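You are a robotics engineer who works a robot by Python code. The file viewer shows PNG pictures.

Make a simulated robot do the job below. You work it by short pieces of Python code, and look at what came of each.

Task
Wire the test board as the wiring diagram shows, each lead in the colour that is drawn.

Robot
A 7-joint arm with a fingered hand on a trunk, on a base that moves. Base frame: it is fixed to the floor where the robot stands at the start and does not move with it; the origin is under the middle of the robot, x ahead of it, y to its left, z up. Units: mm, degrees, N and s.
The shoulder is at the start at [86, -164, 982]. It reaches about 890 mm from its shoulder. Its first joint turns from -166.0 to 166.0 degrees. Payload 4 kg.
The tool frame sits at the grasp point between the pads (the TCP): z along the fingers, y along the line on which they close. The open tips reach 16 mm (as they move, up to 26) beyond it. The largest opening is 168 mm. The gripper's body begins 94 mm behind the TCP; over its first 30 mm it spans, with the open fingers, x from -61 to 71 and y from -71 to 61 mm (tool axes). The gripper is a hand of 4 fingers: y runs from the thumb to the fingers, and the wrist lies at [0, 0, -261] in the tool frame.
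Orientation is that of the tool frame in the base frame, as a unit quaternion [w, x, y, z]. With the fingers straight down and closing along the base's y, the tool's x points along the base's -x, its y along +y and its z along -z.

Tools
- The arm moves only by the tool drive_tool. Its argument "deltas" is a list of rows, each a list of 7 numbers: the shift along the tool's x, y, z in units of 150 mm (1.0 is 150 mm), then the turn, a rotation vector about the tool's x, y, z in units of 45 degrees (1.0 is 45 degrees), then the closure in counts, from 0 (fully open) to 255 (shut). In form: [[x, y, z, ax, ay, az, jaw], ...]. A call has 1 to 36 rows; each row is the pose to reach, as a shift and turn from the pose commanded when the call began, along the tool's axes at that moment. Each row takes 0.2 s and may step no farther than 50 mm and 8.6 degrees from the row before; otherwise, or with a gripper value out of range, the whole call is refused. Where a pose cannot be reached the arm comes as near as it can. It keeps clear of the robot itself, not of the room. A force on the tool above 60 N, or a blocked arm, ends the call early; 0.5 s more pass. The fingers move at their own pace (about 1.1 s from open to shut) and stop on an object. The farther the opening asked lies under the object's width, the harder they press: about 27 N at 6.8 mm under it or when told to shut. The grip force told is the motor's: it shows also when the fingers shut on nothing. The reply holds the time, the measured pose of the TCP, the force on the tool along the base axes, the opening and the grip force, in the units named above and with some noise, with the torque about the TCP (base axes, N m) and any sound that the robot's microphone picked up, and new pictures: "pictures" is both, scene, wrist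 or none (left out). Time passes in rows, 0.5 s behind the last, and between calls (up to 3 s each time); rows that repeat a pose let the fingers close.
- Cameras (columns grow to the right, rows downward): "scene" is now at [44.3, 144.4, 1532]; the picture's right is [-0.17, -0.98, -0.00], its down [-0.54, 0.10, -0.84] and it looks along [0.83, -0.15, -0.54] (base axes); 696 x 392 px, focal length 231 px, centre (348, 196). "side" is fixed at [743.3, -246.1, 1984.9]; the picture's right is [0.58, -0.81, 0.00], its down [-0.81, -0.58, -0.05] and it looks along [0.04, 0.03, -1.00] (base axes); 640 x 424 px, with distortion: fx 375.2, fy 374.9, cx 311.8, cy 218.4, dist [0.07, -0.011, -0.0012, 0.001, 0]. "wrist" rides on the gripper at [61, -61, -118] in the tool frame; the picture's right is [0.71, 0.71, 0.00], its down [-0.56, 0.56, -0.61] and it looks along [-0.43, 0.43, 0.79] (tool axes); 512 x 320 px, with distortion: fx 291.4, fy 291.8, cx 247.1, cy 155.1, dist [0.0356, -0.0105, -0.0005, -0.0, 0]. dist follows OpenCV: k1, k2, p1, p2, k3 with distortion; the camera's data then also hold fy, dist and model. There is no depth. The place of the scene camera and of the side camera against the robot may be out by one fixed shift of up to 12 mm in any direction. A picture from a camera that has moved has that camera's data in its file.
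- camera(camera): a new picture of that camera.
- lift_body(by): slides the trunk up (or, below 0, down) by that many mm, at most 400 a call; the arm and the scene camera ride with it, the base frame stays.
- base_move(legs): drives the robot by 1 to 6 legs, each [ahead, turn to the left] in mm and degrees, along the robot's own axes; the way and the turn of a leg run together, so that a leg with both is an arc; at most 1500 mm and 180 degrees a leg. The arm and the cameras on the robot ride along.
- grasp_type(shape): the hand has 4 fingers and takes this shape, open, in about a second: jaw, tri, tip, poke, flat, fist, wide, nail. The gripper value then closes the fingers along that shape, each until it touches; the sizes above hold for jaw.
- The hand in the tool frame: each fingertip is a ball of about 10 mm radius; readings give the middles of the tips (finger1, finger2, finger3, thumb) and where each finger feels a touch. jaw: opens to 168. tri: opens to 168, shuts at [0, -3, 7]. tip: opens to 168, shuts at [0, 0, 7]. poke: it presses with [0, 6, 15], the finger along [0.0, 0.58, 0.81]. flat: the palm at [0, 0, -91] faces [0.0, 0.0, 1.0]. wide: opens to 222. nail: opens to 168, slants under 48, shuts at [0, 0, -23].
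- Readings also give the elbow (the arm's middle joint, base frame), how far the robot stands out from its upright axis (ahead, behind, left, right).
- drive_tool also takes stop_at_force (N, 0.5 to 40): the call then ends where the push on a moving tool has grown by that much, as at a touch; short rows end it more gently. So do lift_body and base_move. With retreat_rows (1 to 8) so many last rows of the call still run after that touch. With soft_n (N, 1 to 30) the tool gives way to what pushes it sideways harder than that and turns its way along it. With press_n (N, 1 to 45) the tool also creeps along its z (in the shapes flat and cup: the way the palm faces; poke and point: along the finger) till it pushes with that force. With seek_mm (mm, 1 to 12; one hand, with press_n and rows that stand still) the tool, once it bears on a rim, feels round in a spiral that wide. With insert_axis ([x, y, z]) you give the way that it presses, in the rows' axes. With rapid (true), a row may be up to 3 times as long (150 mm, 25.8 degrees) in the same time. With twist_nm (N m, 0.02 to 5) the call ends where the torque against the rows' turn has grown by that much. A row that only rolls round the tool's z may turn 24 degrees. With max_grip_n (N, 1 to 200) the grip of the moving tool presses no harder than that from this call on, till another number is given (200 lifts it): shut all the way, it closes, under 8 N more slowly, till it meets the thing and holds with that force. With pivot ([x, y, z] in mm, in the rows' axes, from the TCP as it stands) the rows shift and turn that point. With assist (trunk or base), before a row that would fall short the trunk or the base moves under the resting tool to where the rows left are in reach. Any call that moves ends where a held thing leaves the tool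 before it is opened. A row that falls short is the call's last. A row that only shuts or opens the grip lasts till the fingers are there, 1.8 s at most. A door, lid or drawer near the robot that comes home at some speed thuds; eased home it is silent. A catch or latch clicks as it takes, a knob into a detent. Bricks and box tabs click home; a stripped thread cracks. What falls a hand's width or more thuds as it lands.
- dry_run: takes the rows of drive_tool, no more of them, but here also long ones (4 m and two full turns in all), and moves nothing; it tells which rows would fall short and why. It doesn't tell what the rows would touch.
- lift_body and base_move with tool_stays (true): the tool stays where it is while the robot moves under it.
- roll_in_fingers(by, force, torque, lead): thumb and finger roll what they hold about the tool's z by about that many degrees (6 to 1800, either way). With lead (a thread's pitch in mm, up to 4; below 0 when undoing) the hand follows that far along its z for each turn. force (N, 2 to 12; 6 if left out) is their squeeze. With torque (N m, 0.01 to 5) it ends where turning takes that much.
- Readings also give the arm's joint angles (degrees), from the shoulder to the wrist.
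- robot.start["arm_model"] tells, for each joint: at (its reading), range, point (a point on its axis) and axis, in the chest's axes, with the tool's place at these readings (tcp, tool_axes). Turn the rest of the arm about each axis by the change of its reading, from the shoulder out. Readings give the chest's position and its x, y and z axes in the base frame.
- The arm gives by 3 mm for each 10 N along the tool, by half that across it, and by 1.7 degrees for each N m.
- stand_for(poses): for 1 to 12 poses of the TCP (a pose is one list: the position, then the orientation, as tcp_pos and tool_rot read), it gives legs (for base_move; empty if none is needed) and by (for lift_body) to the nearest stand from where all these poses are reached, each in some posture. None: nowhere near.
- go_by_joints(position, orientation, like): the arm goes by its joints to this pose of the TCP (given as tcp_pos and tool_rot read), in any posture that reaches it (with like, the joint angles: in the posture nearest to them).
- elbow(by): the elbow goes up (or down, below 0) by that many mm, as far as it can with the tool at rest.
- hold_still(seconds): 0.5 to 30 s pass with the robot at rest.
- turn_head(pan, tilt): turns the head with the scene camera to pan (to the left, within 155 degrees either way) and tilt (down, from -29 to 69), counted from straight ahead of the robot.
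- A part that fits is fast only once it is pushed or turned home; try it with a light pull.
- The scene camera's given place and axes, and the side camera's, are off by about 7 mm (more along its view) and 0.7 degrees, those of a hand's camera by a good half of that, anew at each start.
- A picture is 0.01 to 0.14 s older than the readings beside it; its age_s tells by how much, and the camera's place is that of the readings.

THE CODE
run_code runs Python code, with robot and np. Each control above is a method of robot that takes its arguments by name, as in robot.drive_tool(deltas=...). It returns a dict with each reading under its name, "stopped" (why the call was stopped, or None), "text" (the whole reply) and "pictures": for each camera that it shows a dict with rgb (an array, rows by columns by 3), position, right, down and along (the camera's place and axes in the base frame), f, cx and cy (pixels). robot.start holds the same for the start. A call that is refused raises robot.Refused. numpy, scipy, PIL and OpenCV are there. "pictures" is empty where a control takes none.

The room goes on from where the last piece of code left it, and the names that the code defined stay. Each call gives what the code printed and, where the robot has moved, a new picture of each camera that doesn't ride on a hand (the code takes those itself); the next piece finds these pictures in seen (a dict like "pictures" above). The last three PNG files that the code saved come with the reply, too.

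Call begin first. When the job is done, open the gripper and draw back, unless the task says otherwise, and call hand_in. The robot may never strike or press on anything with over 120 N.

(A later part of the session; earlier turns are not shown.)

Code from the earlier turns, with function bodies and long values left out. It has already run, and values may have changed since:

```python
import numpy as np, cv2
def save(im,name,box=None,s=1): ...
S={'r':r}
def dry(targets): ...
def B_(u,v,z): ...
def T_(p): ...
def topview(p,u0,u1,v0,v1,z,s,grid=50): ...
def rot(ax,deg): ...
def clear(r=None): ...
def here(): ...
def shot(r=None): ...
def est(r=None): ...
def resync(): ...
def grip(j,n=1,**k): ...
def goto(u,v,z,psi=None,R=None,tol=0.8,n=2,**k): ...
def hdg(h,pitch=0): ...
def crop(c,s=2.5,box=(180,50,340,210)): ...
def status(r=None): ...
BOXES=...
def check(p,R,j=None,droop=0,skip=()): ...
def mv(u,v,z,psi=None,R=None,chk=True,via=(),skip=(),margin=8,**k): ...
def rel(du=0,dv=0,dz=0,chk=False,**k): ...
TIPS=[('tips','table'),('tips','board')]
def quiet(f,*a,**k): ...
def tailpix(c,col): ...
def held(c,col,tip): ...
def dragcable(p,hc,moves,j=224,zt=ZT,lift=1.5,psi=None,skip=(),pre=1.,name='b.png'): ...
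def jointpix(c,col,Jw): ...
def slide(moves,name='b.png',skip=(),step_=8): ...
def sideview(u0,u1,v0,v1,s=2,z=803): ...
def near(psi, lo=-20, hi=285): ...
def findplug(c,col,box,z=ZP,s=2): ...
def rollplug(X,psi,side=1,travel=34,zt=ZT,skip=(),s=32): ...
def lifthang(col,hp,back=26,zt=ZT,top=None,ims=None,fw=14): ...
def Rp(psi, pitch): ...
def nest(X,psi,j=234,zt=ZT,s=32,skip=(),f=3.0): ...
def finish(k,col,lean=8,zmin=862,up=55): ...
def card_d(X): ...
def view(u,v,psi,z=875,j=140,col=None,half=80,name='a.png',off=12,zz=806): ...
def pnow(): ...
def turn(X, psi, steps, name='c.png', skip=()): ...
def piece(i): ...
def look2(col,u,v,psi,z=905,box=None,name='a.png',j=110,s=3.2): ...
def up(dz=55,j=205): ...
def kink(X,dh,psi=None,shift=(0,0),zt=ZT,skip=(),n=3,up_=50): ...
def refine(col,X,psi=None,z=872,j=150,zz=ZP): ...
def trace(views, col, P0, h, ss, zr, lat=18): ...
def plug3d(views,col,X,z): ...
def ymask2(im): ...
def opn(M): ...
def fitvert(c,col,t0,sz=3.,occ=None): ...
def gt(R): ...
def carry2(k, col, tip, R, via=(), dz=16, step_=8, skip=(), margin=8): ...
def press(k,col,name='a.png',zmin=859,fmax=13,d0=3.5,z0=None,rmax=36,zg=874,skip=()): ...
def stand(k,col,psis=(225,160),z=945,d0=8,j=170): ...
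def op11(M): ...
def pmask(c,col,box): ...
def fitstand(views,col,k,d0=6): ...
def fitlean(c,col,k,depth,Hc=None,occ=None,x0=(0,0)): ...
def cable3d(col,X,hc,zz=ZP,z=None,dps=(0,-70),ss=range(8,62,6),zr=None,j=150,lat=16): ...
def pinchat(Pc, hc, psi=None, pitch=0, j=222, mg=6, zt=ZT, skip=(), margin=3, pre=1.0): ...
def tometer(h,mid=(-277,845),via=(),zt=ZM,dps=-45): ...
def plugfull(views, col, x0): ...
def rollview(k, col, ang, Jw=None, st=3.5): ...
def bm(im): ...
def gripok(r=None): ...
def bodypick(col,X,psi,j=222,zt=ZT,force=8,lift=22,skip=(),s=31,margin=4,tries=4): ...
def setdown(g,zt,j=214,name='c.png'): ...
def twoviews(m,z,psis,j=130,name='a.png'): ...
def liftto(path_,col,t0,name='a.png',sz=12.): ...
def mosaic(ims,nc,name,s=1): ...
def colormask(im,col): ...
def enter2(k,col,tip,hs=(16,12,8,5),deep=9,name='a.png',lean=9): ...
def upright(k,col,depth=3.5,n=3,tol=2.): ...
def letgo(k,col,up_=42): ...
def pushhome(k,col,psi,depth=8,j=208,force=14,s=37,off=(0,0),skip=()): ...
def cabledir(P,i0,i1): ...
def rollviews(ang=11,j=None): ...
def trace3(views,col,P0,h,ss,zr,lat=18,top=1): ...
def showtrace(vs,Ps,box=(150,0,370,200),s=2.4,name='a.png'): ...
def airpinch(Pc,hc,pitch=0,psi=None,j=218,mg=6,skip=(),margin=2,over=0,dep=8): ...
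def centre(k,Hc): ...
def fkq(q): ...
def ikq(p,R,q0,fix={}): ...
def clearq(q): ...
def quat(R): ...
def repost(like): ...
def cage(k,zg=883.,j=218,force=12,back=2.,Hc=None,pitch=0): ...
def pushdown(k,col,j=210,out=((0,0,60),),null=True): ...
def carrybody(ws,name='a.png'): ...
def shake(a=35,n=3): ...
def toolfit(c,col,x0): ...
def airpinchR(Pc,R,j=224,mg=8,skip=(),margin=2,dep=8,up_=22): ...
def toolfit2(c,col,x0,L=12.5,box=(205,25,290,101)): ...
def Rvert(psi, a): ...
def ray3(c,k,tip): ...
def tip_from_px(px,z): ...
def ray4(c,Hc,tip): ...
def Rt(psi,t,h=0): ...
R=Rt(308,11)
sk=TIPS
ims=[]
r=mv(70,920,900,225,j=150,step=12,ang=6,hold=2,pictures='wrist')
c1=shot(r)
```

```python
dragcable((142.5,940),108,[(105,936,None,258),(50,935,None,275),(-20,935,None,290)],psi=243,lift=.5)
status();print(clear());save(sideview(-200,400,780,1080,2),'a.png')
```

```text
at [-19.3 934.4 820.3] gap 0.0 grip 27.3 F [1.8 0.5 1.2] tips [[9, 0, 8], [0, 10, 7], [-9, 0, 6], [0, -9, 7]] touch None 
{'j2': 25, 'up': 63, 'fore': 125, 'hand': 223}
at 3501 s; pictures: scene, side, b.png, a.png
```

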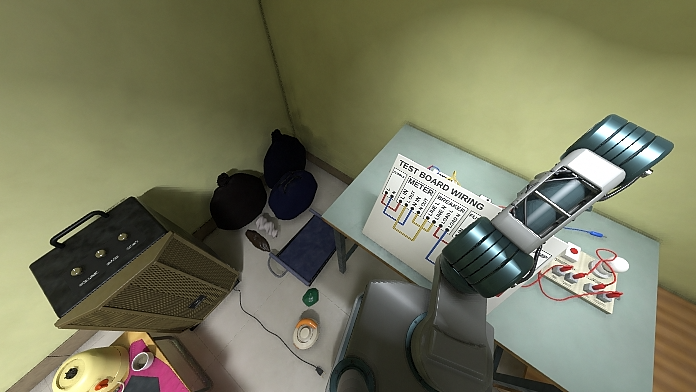

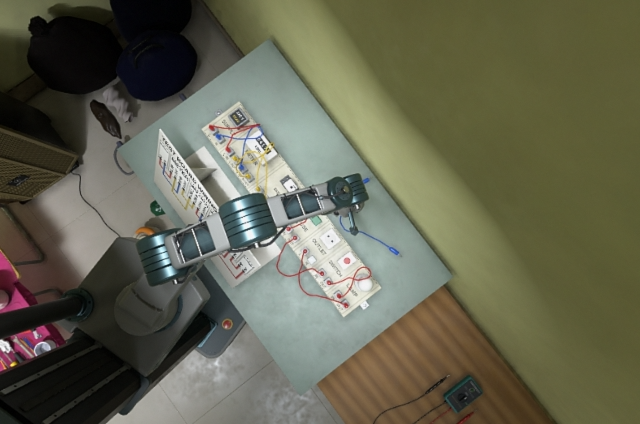

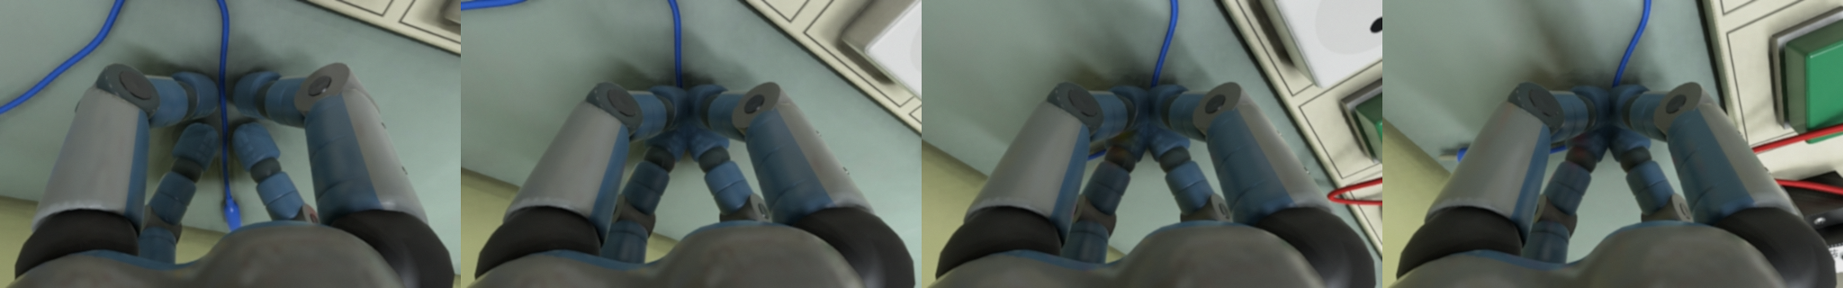

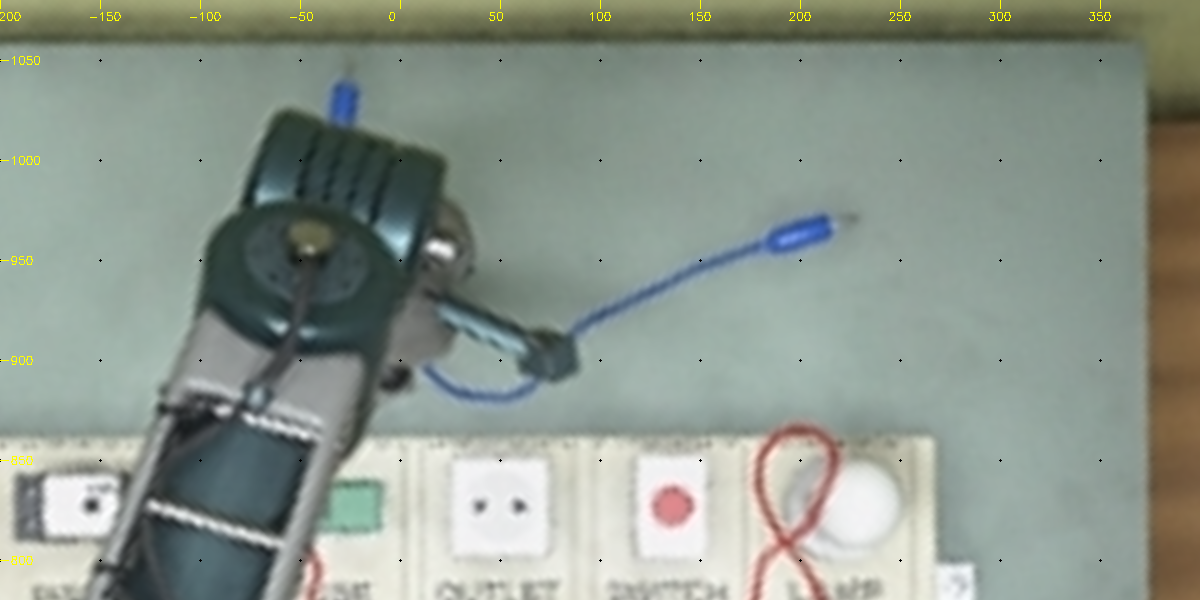

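```python
for w in [(-70,942,265),(-120,942,235),(-165,938,205)]:
    r=mv(w[0],w[1],here()[2],w[2],step=8,ang=4,skip=TIPS,pictures='wrist');print(est(),T_(r['force']),clear())
grip(215,3,max_grip_n=200);resync();rel(dz=60,step=8)
r=mv(-200,930,960,225,j=170,step=15)
save(sideview(-250,350,780,1080,2),'a.png')
```

```text
[-69.7 940.7 820.3] [ 0.6 -0.3  2.7] {'j2': 31, 'up': 63, 'fore': 123, 'hand': 226}
[-121.   941.1  821.2] [-1.   0.9  1.1] {'j2': 38, 'up': 66, 'fore': 121, 'hand': 226}
[-165.1  936.8  820.3] [-0.4  0.1  0.4] {'j2': 45, 'up': 69, 'fore': 117, 'hand': 226}
at 3512 s; pictures: scene, side, a.png
```

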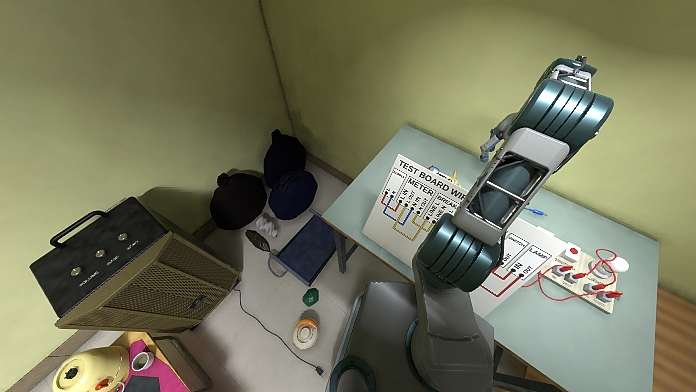

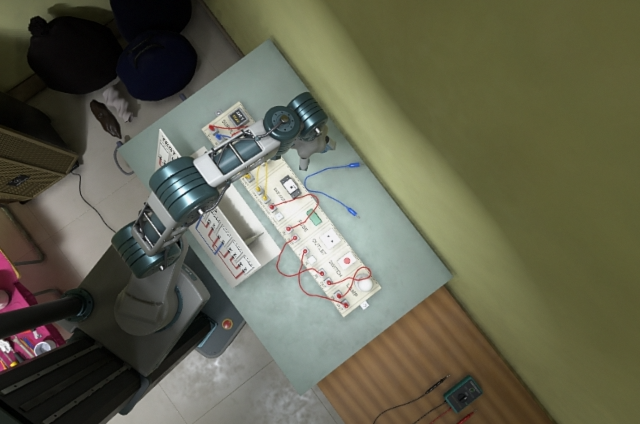

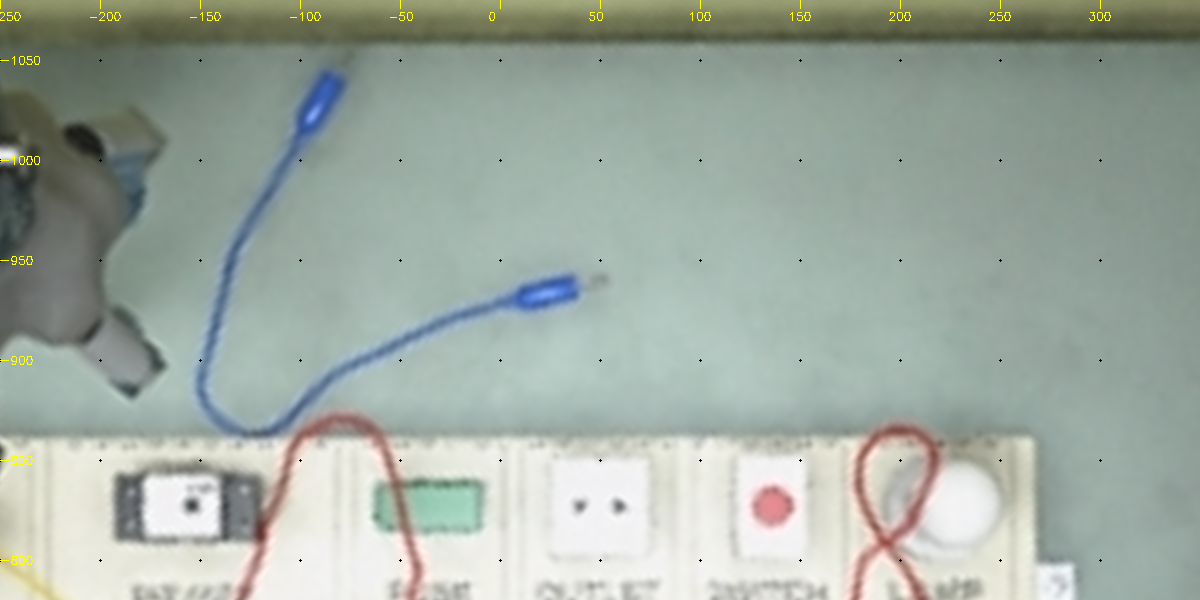

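```python
r=mv(-80,940,960,180,j=150,step=20)
X=refine('blue',[25,941,9],144);print(S['r']['joint angles'],clear())
c=bodypick('blue',X,X[2]+135);mosaic([S['c']['rgb'],c['rgb']],2,'a.png',1.4)
```

```text
!! err 6.9 0.3 at [ 22.2 936.5 867. ] F [ 0.8 -0.9 -0.2]
plug [ 24.2 939.5  13.6] q 0.93 from z 872
[-8.0, 48.5, 51.8, 67.6, -0.4, 60.8, 13.1] {'j2': 33, 'up': 66, 'fore': 121, 'hand': 227}
  !! err 5.3 0.4 at [ 24.7 936.  868.1] F [-0.2  0.   0.5]
shut z817.8 [[18, -1, 7], [0, 18, 7], [-18, 0, 6], [0, -18, 6]] 19.7 -0.2
held: gap 19.7 [9.0, 8.8, 9.7, 9.0]
at 3528 s; pictures: scene, side, a.png
```

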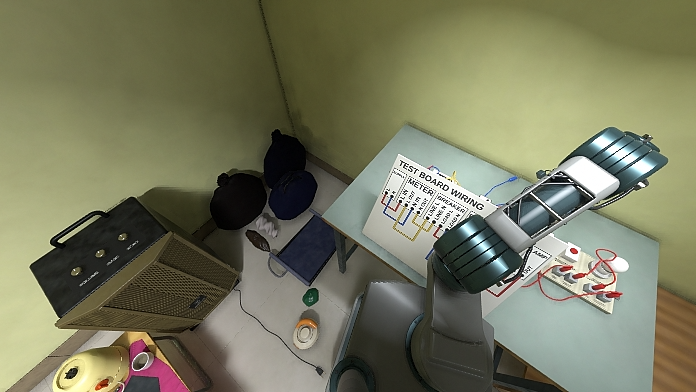

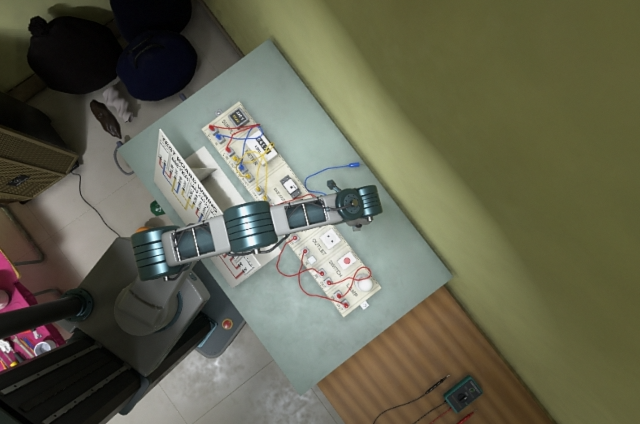

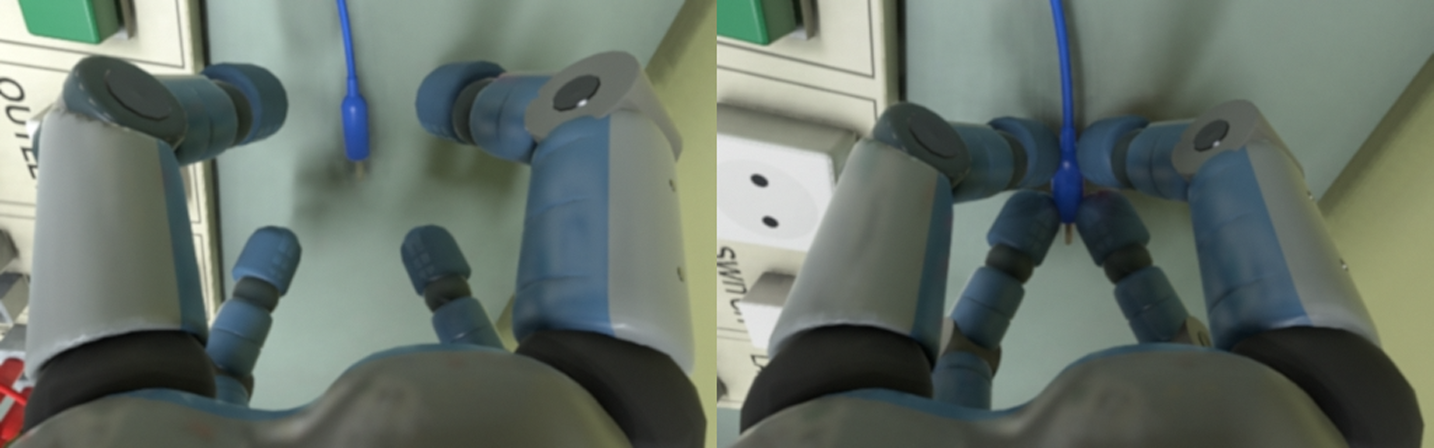

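```python
ok=carrybody([(75,935,858,135),(85,905,882,100),(62,860,882,68),(50,837,875,54)])
if ok: setdown((50,837),840.5);print(S['r']['joint angles'],clear())
```

```text
[ 72.8 932.7 857.3] True [9.3, 9.2, 9.0, 9.2] 19.6 27
[ 84.1 904.3 879.7] True [7.8, 8.8, 9.0, 8.8] 19.3 31
[ 62.1 859.3 881. ] True [9.1, 9.3, 8.9, 9.1] 19.3 43
[ 49.  836.1 873.8] True [9.6, 8.8, 9.8, 8.1] 19.3 48
set down at [ 48.6 836.4 858.1] True
[-19.1, 70.4, 36.8, 86.2, -0.4, 56.9, 92.1] {'j2': 47, 'up': 111, 'fore': 128, 'hand': 133}
at 3541 s; pictures: scene, side, a.png, c.png
```

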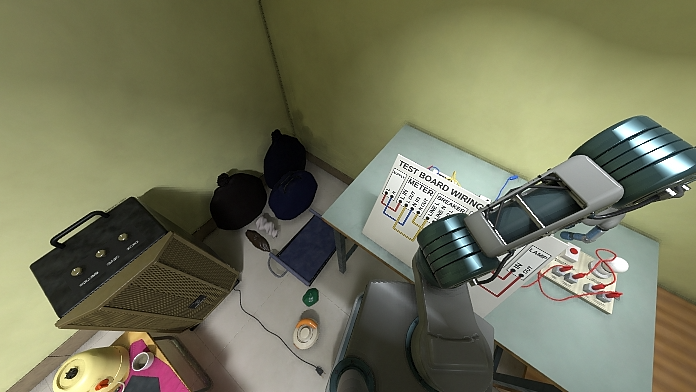

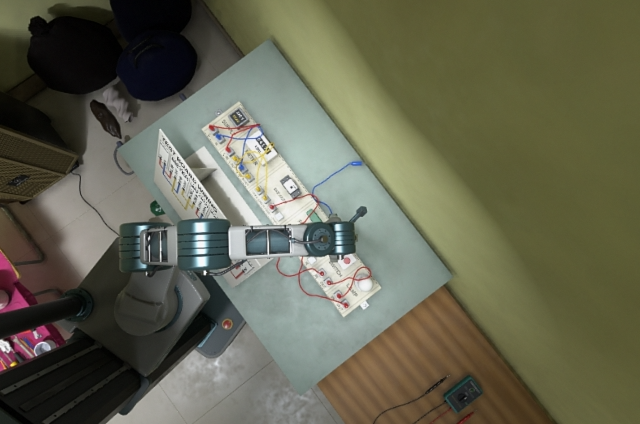

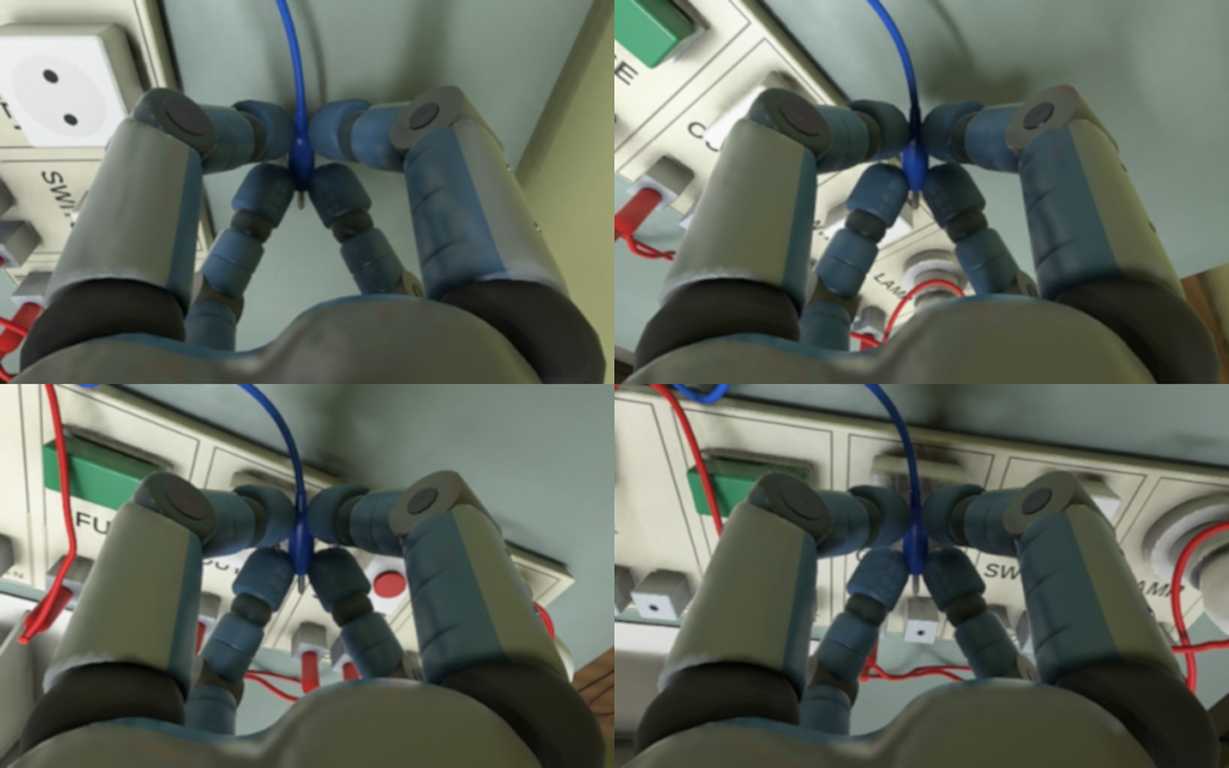

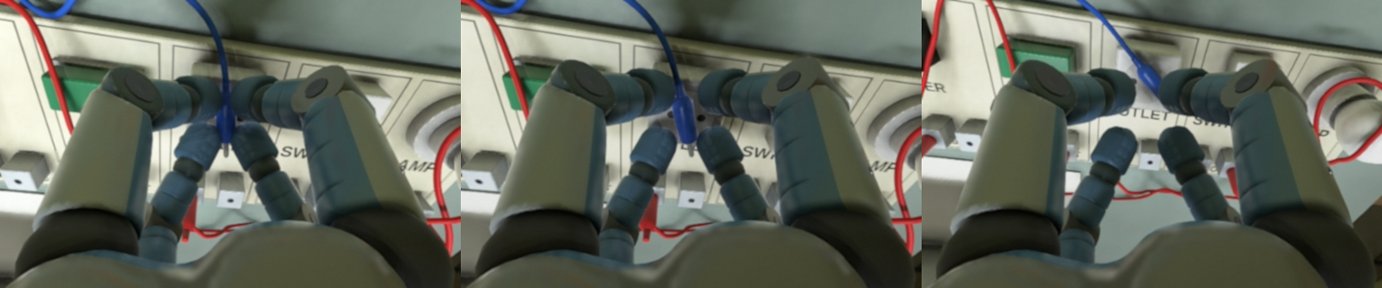

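```python
r=mv(45,850,935,140,j=130,step=20)
vs=twoviews((38,850),925,(180,240,290));print(S['r']['joint angles'],clear())
x,J=plugfull(vs,'blue',[54,835,846.5,315,0])
P=trace3(vs,'blue',J[:2],x[3],range(5,61,5),(812,865),22);print(P.round(1))
save(sideview(-250,350,700,1080,2),'b.png')
```

```text
[-6.4, 53.5, 29.9, 93.4, 0.4, 56.9, -140.7] {'j2': 30, 'up': 102, 'fore': 149, 'hand': 143}
plug [ 56.4 834.4 845.6 317.2   0.1] joint [ 36.6 852.7 845.7] tip [ 78.4 814.  845.6] 10.6
[[ 33.  856.2 845.1   0.5]
 [ 29.3 859.6 844.    0.6]
 [ 25.6 862.9 843.2   0.7]
 [ 21.7 866.1 841.8   0.7]
 [ 17.8 869.2 840.2   0.6]
 [ 13.7 872.1 838.4   0.6]
 [  9.2 874.7 836.3   0.6]
 [  4.8 877.2 833.7   0.6]
 [ -0.1 879.4 831.4   0.2]
 [ -5.2 881.2 829.    0.3]
 [-10.8 882.5 827.8   0.3]
 [-15.9 884.4 824.7   0.3]]
at 3550 s; pictures: scene, side, a.png, b.png
```

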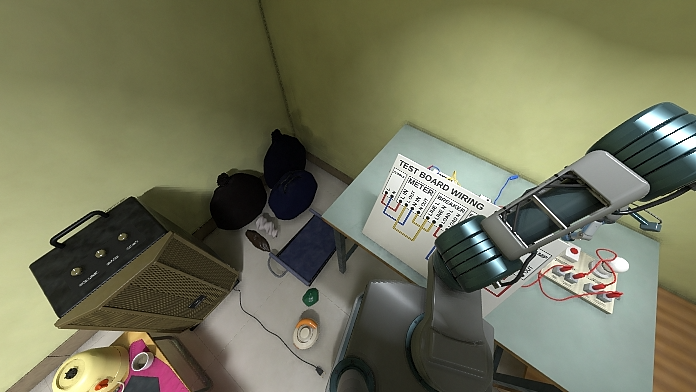

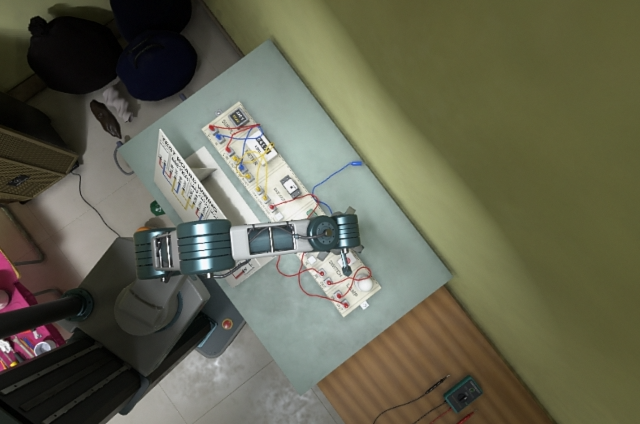

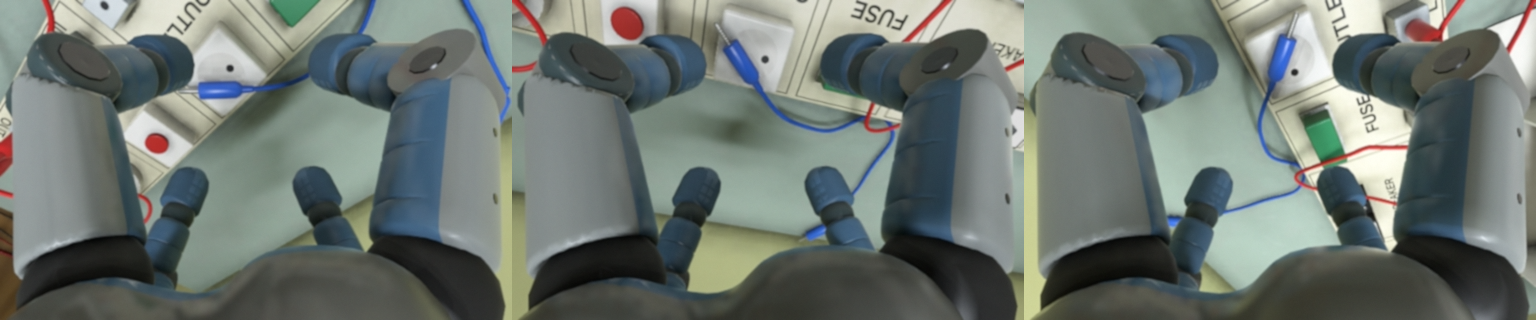

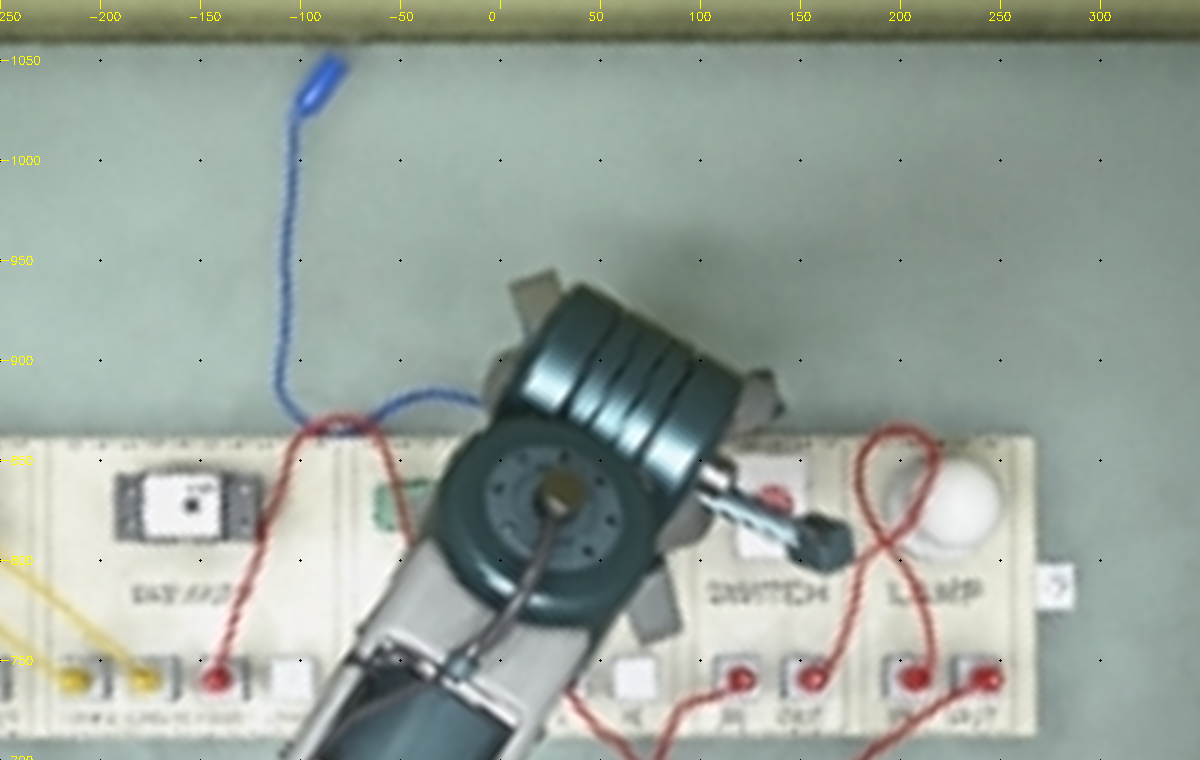

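```python
print(BOXES.get('outlet'))
save(topview(vs[2],0,100,790,900,840,8,10),'a.png')
def Rpr(psi,pitch,roll): return rot(hdg(psi+45),roll)@Rp(psi,pitch)
for i in (3,4,5):
  hc,pt=cabledir(P,i-1,i+1);print('s',5+5*i,P[i,:3].round(1),round(hc),round(pt))
  for pitch in (-15,-25):
    o=[]
    for roll in (-20,-10,0,10,20):
        R=Rpr(hc-45,pitch,roll);t=P[i,:3]-8*T_(R[:,2])
        o.append((roll,[check(B_(*t),R,j,0,TIPS)[0][0] for j in (226,234,245,255)]))
    print('  ',pitch,o)
```

```text
((24, 806, 810), (72.5, 856, 840.5))
s 20 [ 21.7 866.1 841.8] 321 -16
   -15 [(-20, [-0.2, -1.3, -2.8, -3.6]), (-10, [-2.2, -3.0, -4.0, -4.5]), (0, [-4.3, -4.7, -5.3, -5.5]), (10, [-6.5, -6.6, -6.6, -6.5]), (20, [-8.5, -8.2, -7.8, -7.3])]
   -25 [(-20, [1.7, 0.4, -1.5, -2.4]), (-10, [-0.1, -1.2, -2.6, -3.4]), (0, [-2.1, -2.9, -3.9, -4.4]), (10, [-4.2, -4.6, -5.1, -5.4]), (20, [-6.2, -6.3, -6.3, -6.2])]
s 25 [ 17.8 869.2 840.2] 323 -19
   -15 [(-20, [-1.3, -2.2, -2.6, -1.7]), (-10, [-2.8, -3.3, -3.5, -2.3]), (0, [-4.3, -4.4, -4.3, -2.8]), (10, [-5.4, -5.2, -4.8, -3.2]), (20, [-5.8, -5.5, -5.0, -3.4])]
   -25 [(-20, [0.7, -0.5, -1.2, -0.6]), (-10, [-0.7, -1.5, -2.1, -1.3]), (0, [-2.2, -2.6, -2.9, -1.9]), (10, [-3.4, -3.5, -3.5, -2.3]), (20, [-4.3, -4.1, -3.9, -2.6])]
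s 30 [ 13.7 872.1 838.4] 327 -21
   -15 [(-20, [-1.4, -1.3, -0.1, 1.9]), (-10, [-2.3, -2.1, -0.6, 1.6]), (0, [-2.8, -2.4, -0.9, 1.3]), (10, [-3.0, -2.5, -1.0, 1.2]), (20, [-2.8, -2.4, -0.9, 1.2])]
   -25 [(-20, [0.5, 0.4, 1.2, 2.8]), (-10, [-0.4, -0.5, 0.6, 2.4]), (0, [-1.2, -1.0, 0.1, 2.1]), (10, [-1.6, -1.3, -0.1, 1.9]), (20, [-1.6, -1.3, -0.1, 1.8])]
at 3550 s; pictures: a.png
```

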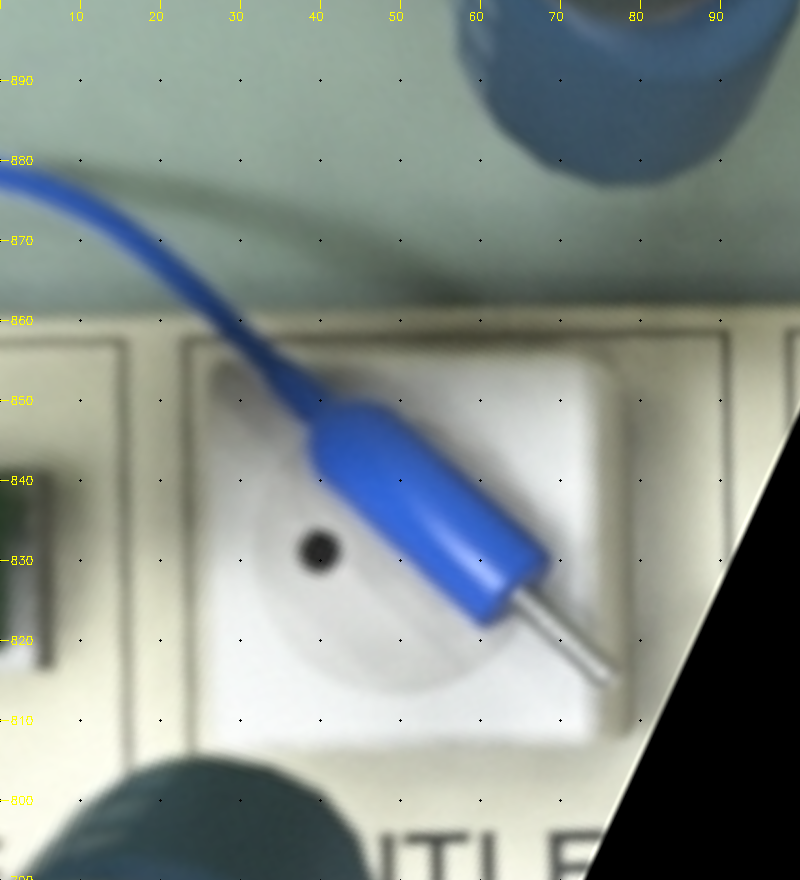

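```python
Pc=.4*P[3,:3]+.6*P[4,:3];hc=322
R=Rpr(hc-45,-24,-20)
t=Pc-8*T_(R[:,2]);print(dry([(B_(*(t-45*T_(R[:,2]))),R),(B_(*t),R)])[:150])
airpinchR(Pc,R,j=226,mg=8,margin=0,skip=[('tips','outlet')])
mosaic(S['ims'],2,'a.png',1.5)
```

```text
would fall short: row 1, 2 (row 1: the arm can't take that pose from this posture; short by 21.0 mm and 10.0 degrees; another posture of the arm reach
[ 18.3 871.9 847.7] [(6.4, 'wrist', 'wall'), (11.1, 'f1', 'outlet'), (12.8, 'f2tip', 'fuse')]
Traceback (most recent call last):
  File "code436", line 4, in <module>
    airpinchR(Pc,R,j=226,mg=8,margin=0,skip=[('tips','outlet')])
    ~~~~~~~~~^^^^^^^^^^^^^^^^^^^^^^^^^^^^^^^^^^^^^^^^^^^^^^^^^^^
  File "code405", line 5, in airpinchR
    r=mv(*(t-z_*45),R=R,j=j,step=12,ang=4,skip=sk,margin=margin);print(r['joint angles'],clear())
  File "code67", line 69, in mv
    if w[0]<0: raise Short('would touch: '+str(w))
               ^^^^^^^^^^^^^^^^^^^^^^^^^^^^^^^^^^^
Short: would touch: (-15.9, 'wrist', 'wall', array([ 12.6, 894.3, 886.3]))
at 3552 s; pictures: scene, side
```

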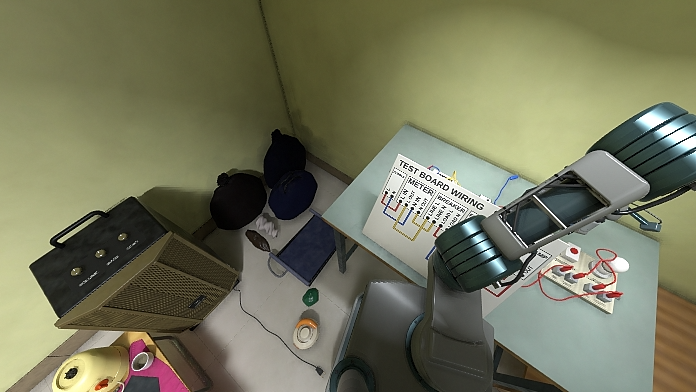

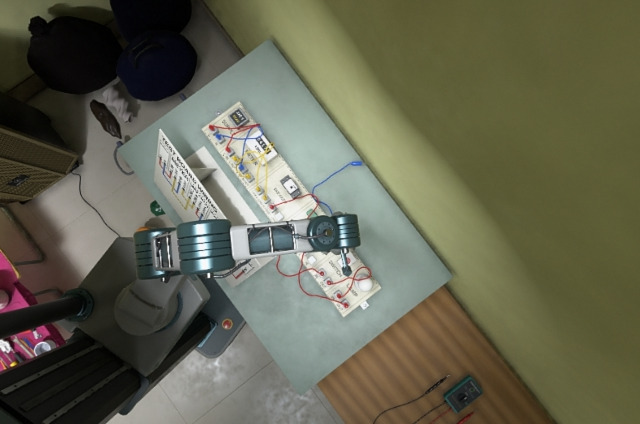

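```python
X=np.array([56.4,834.4,317.2]);grip(200,2)
c=bodypick('blue',X,272.2,zt=840.0,lift=16,skip=[('tips','outlet')]);ims=[c['rgb']]
r=mv(41.5,840.5,here()[2],262,step=4,ang=3,skip=TIPS+[('tips','outlet')],margin=2);print(gripok(r))
r=goto(41.5,840.5,866,step=3,chk=False,tol=.6);r=quiet(mv,41.5,840.5,850.5,chk=False,step=3,stop_at_force=1.5,pictures='wrist');print(est(),bool(r['stopped']));ims.append(shot(r)['rgb'])
r=grip(214,4,max_grip_n=200,pictures='wrist');ims.append(shot(r)['rgb']);r=rel(dz=45,step=6,hold=2,pictures='wrist');resync();ims.append(shot(r)['rgb']);mosaic(ims,2,'c.png',1.2)
vs=twoviews((28,856),925,(290,240,185))
x,J=plugfull(vs,'blue',[43,840,846,315,0])
P=trace3(vs,'blue',J[:2],x[3],range(5,46,5),(812,865),18);print(P.round(1))
```

```text
shut z859.4 [[16, 0, 4], [0, 15, 3], [-15, 1, 4], [0, -14, 5]] 20.1 3.8
held: gap 18.4 [15.1, 15.2, 14.8, 14.3]
True
[ 40.  841.  862.1] True
plug [ 46.3 840.7 844.  322.5   2.3] joint [ 24.9 857.1 845.1] tip [ 70.1 822.5 842.8] 11.1
[[ 21.3 860.6 843.1   0.6]
 [ 17.3 863.6 842.7   0.5]
 [ 13.3 866.6 842.    0.6]
 [  9.2 869.5 840.2   0.6]
 [  5.1 872.3 838.4   0.6]
 [  0.7 874.9 836.7   0.5]
 [ -3.7 877.3 834.5   0.6]
 [ -8.4 879.4 832.4   0.6]
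 [-13.6 880.9 832.4   0.2]]
at 3577 s; pictures: scene, side, c.png, a.png
```

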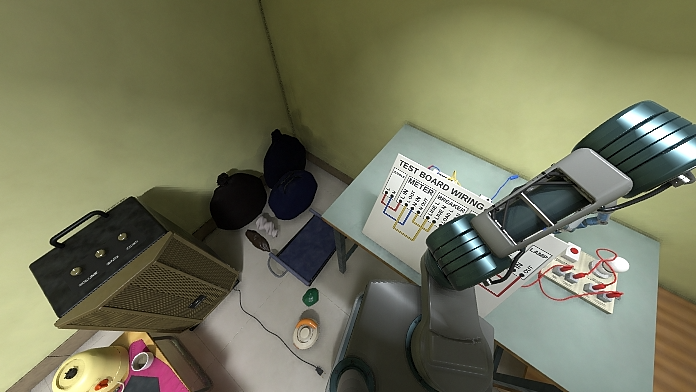

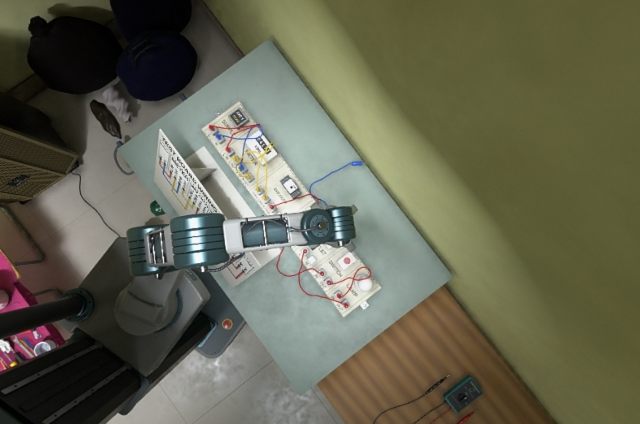

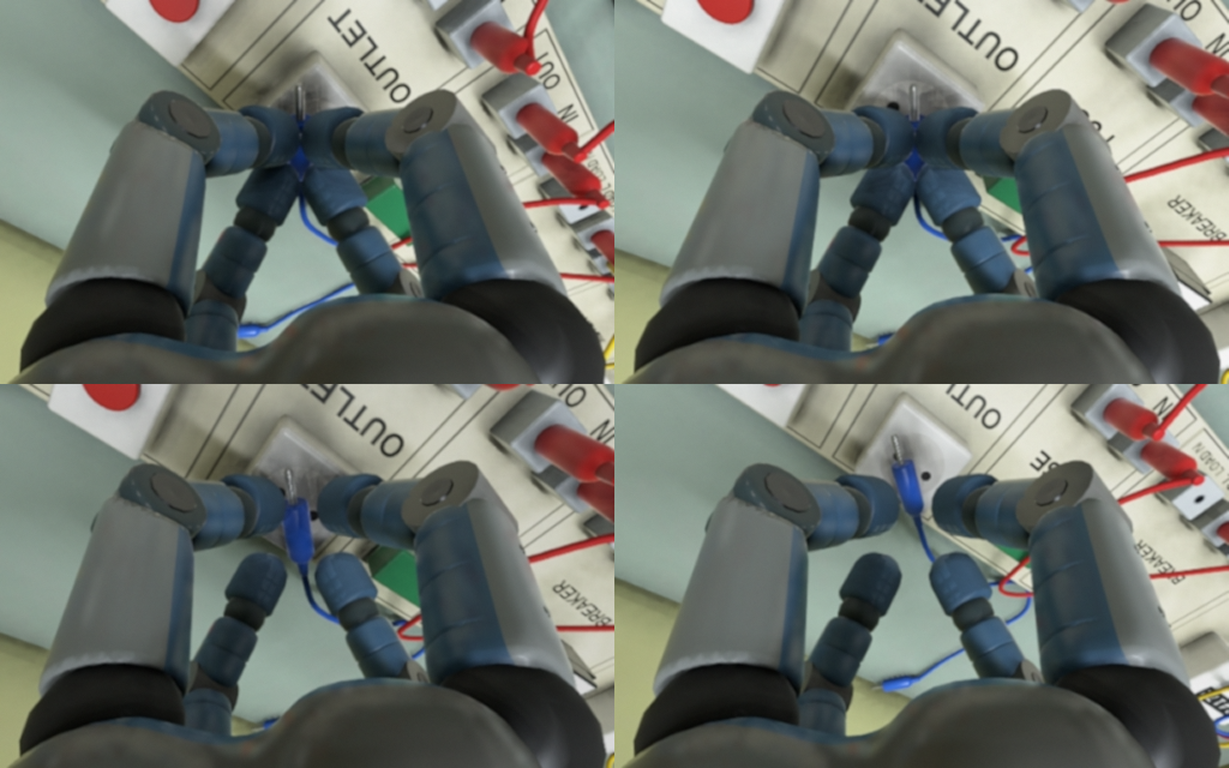

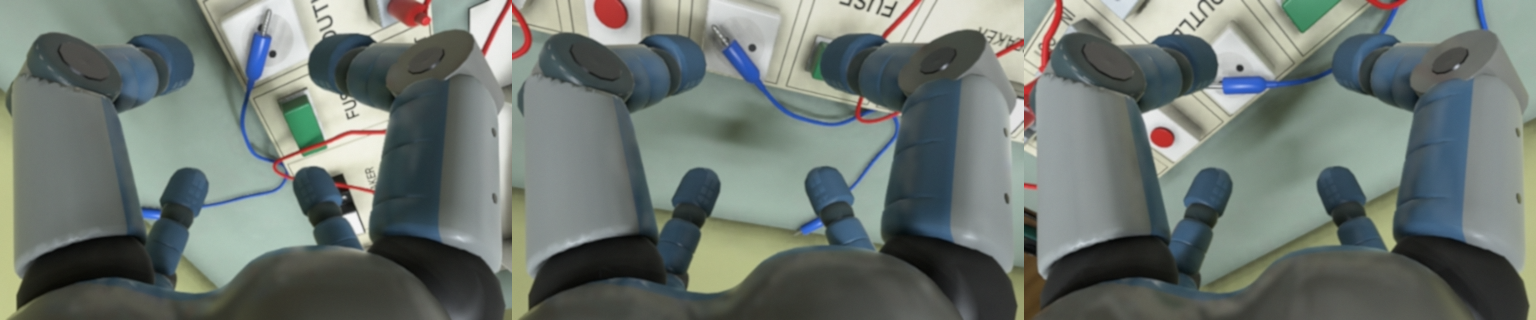

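```python
Pc=P[3,:3];hc,pt=cabledir(P,2,4);print(hc,pt)
R=Rp(hc-45,-12);t=Pc-8*T_(R[:,2]);print([check(B_(*t),R,j,0,TIPS)[0] for j in (222,234,245,255)]);print(dry([(B_(*(t+[0,0,60])),Rp(230,-6)),(B_(*(t+[0,0,40])),R),(B_(*t),R)])[:150])
r=mv(15,865,915,240,j=222,step=15)
psi=airpinch(Pc,hc,-12,psi=hc-45,j=222,mg=8);status();print(S['r']['joint angles'],clear())
mosaic(S['ims'],2,'a.png',1.5)
```

```text
325.0739540401787 -19.68902861454954
[(2.0, 'f1tip', 'outlet'), (2.4, 'f1tip', 'outlet'), (3.0, 'f1tip', 'outlet'), (4.2, 'f1tip', 'outlet')]
every row is in reach
fingertips at the last pose, as now bent (base frame): [[777.0, -260.0, 848.0], [833.0, -218.0, 834.0], [877.0, -274.0, 834.0], 
[  7.9 870.5 848. ] [(2.0, 'f1tip', 'outlet'), (11.4, 'f1tip', 'fuse')]
down at [  7.  870.5 848.4] False None
  -> [  6.8 870.9 846.6]
at [  7.4 871.1 847. ] gap 0.3 grip 8.3 F [-0.  0. -0.] tips [[12, 0, 9], [0, 10, 8], [-14, 0, 8], [0, -9, 8]] touch None 
[-5.8, 37.4, 42.9, 90.3, 17.2, 49.6, -127.0] {'j2': 30, 'up': 79, 'fore': 131, 'hand': 185}
at 3588 s; pictures: scene, side, a.png
```

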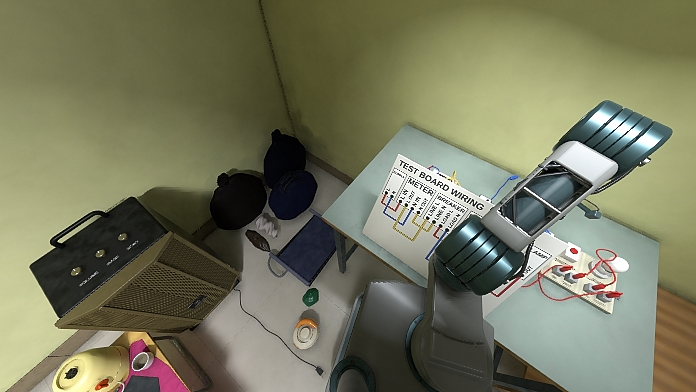

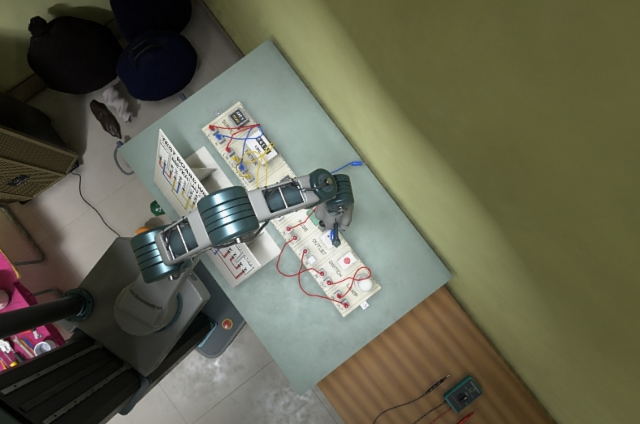

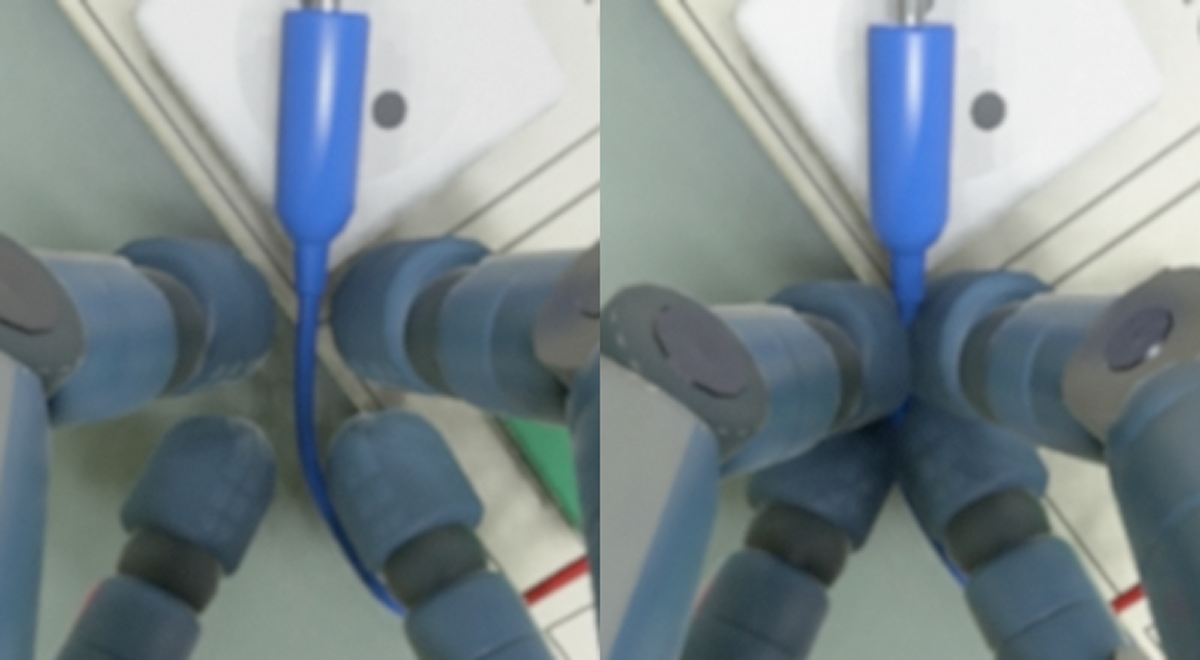

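```python
tip=liftto([(9,869,862,280,-11),(15,865,885,280,-9),(24,859,907,280,-7),(30,855,928,280,-6)],'blue',[46,844,860],sz=4);print(tip,S['r']['joint angles'],clear())
```

```text
tip [ 46. 844. 860.] world [-712.6  602.6   11. ]
q [0. 0.] at [ 28.9 854.5 928.1]
[ 46. 844. 860.] [-5.4, 44.3, 30.2, 92.7, 11.8, 58.0, -132.1] {'j2': 29, 'up': 99, 'fore': 159, 'hand': 154}
at 3596 s; pictures: scene, side, a.png
```

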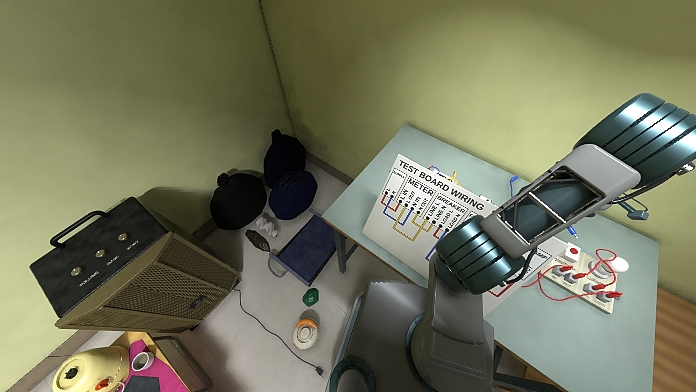

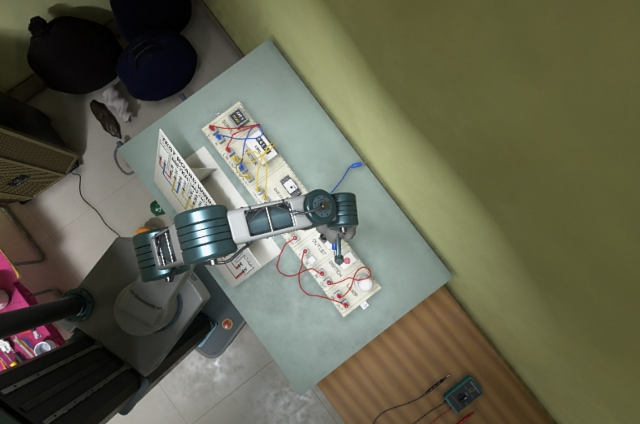

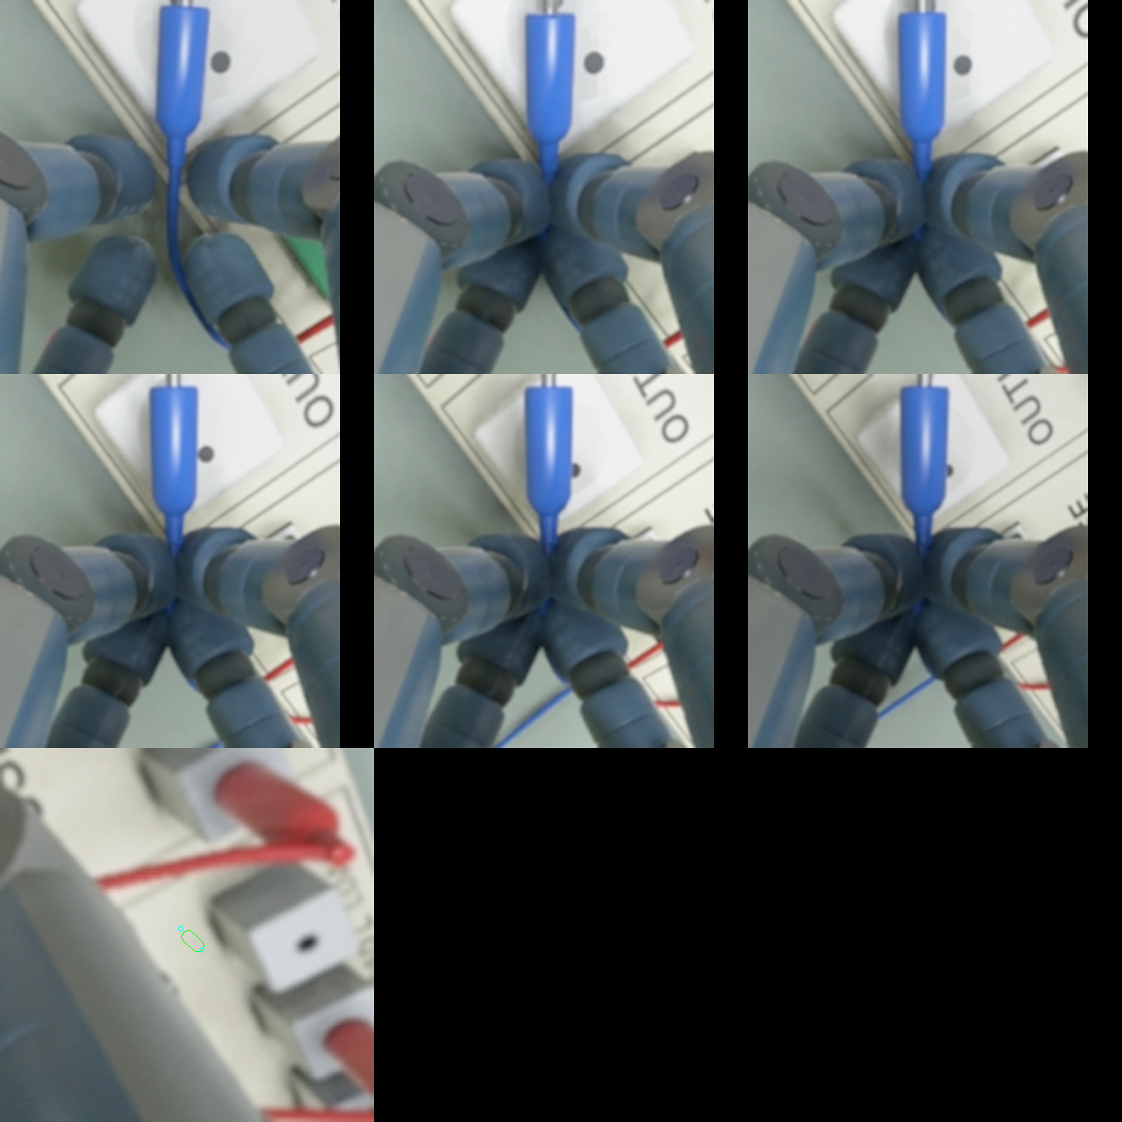

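```python
c=shot();t,a=toolfit2(c,'blue',[20,0,9,0,0],box=(205,0,290,101));save(crop(c,4,(180,0,320,160)),'a.png')
```

```text
[19.6  0.4 11.8  5.   0.6] 13.0 tip [ 54.7 -53.3  16.8] px [255.  -39.8] world dir [0.82, -0.58, 0.02]
at 3596 s; pictures: a.png
```

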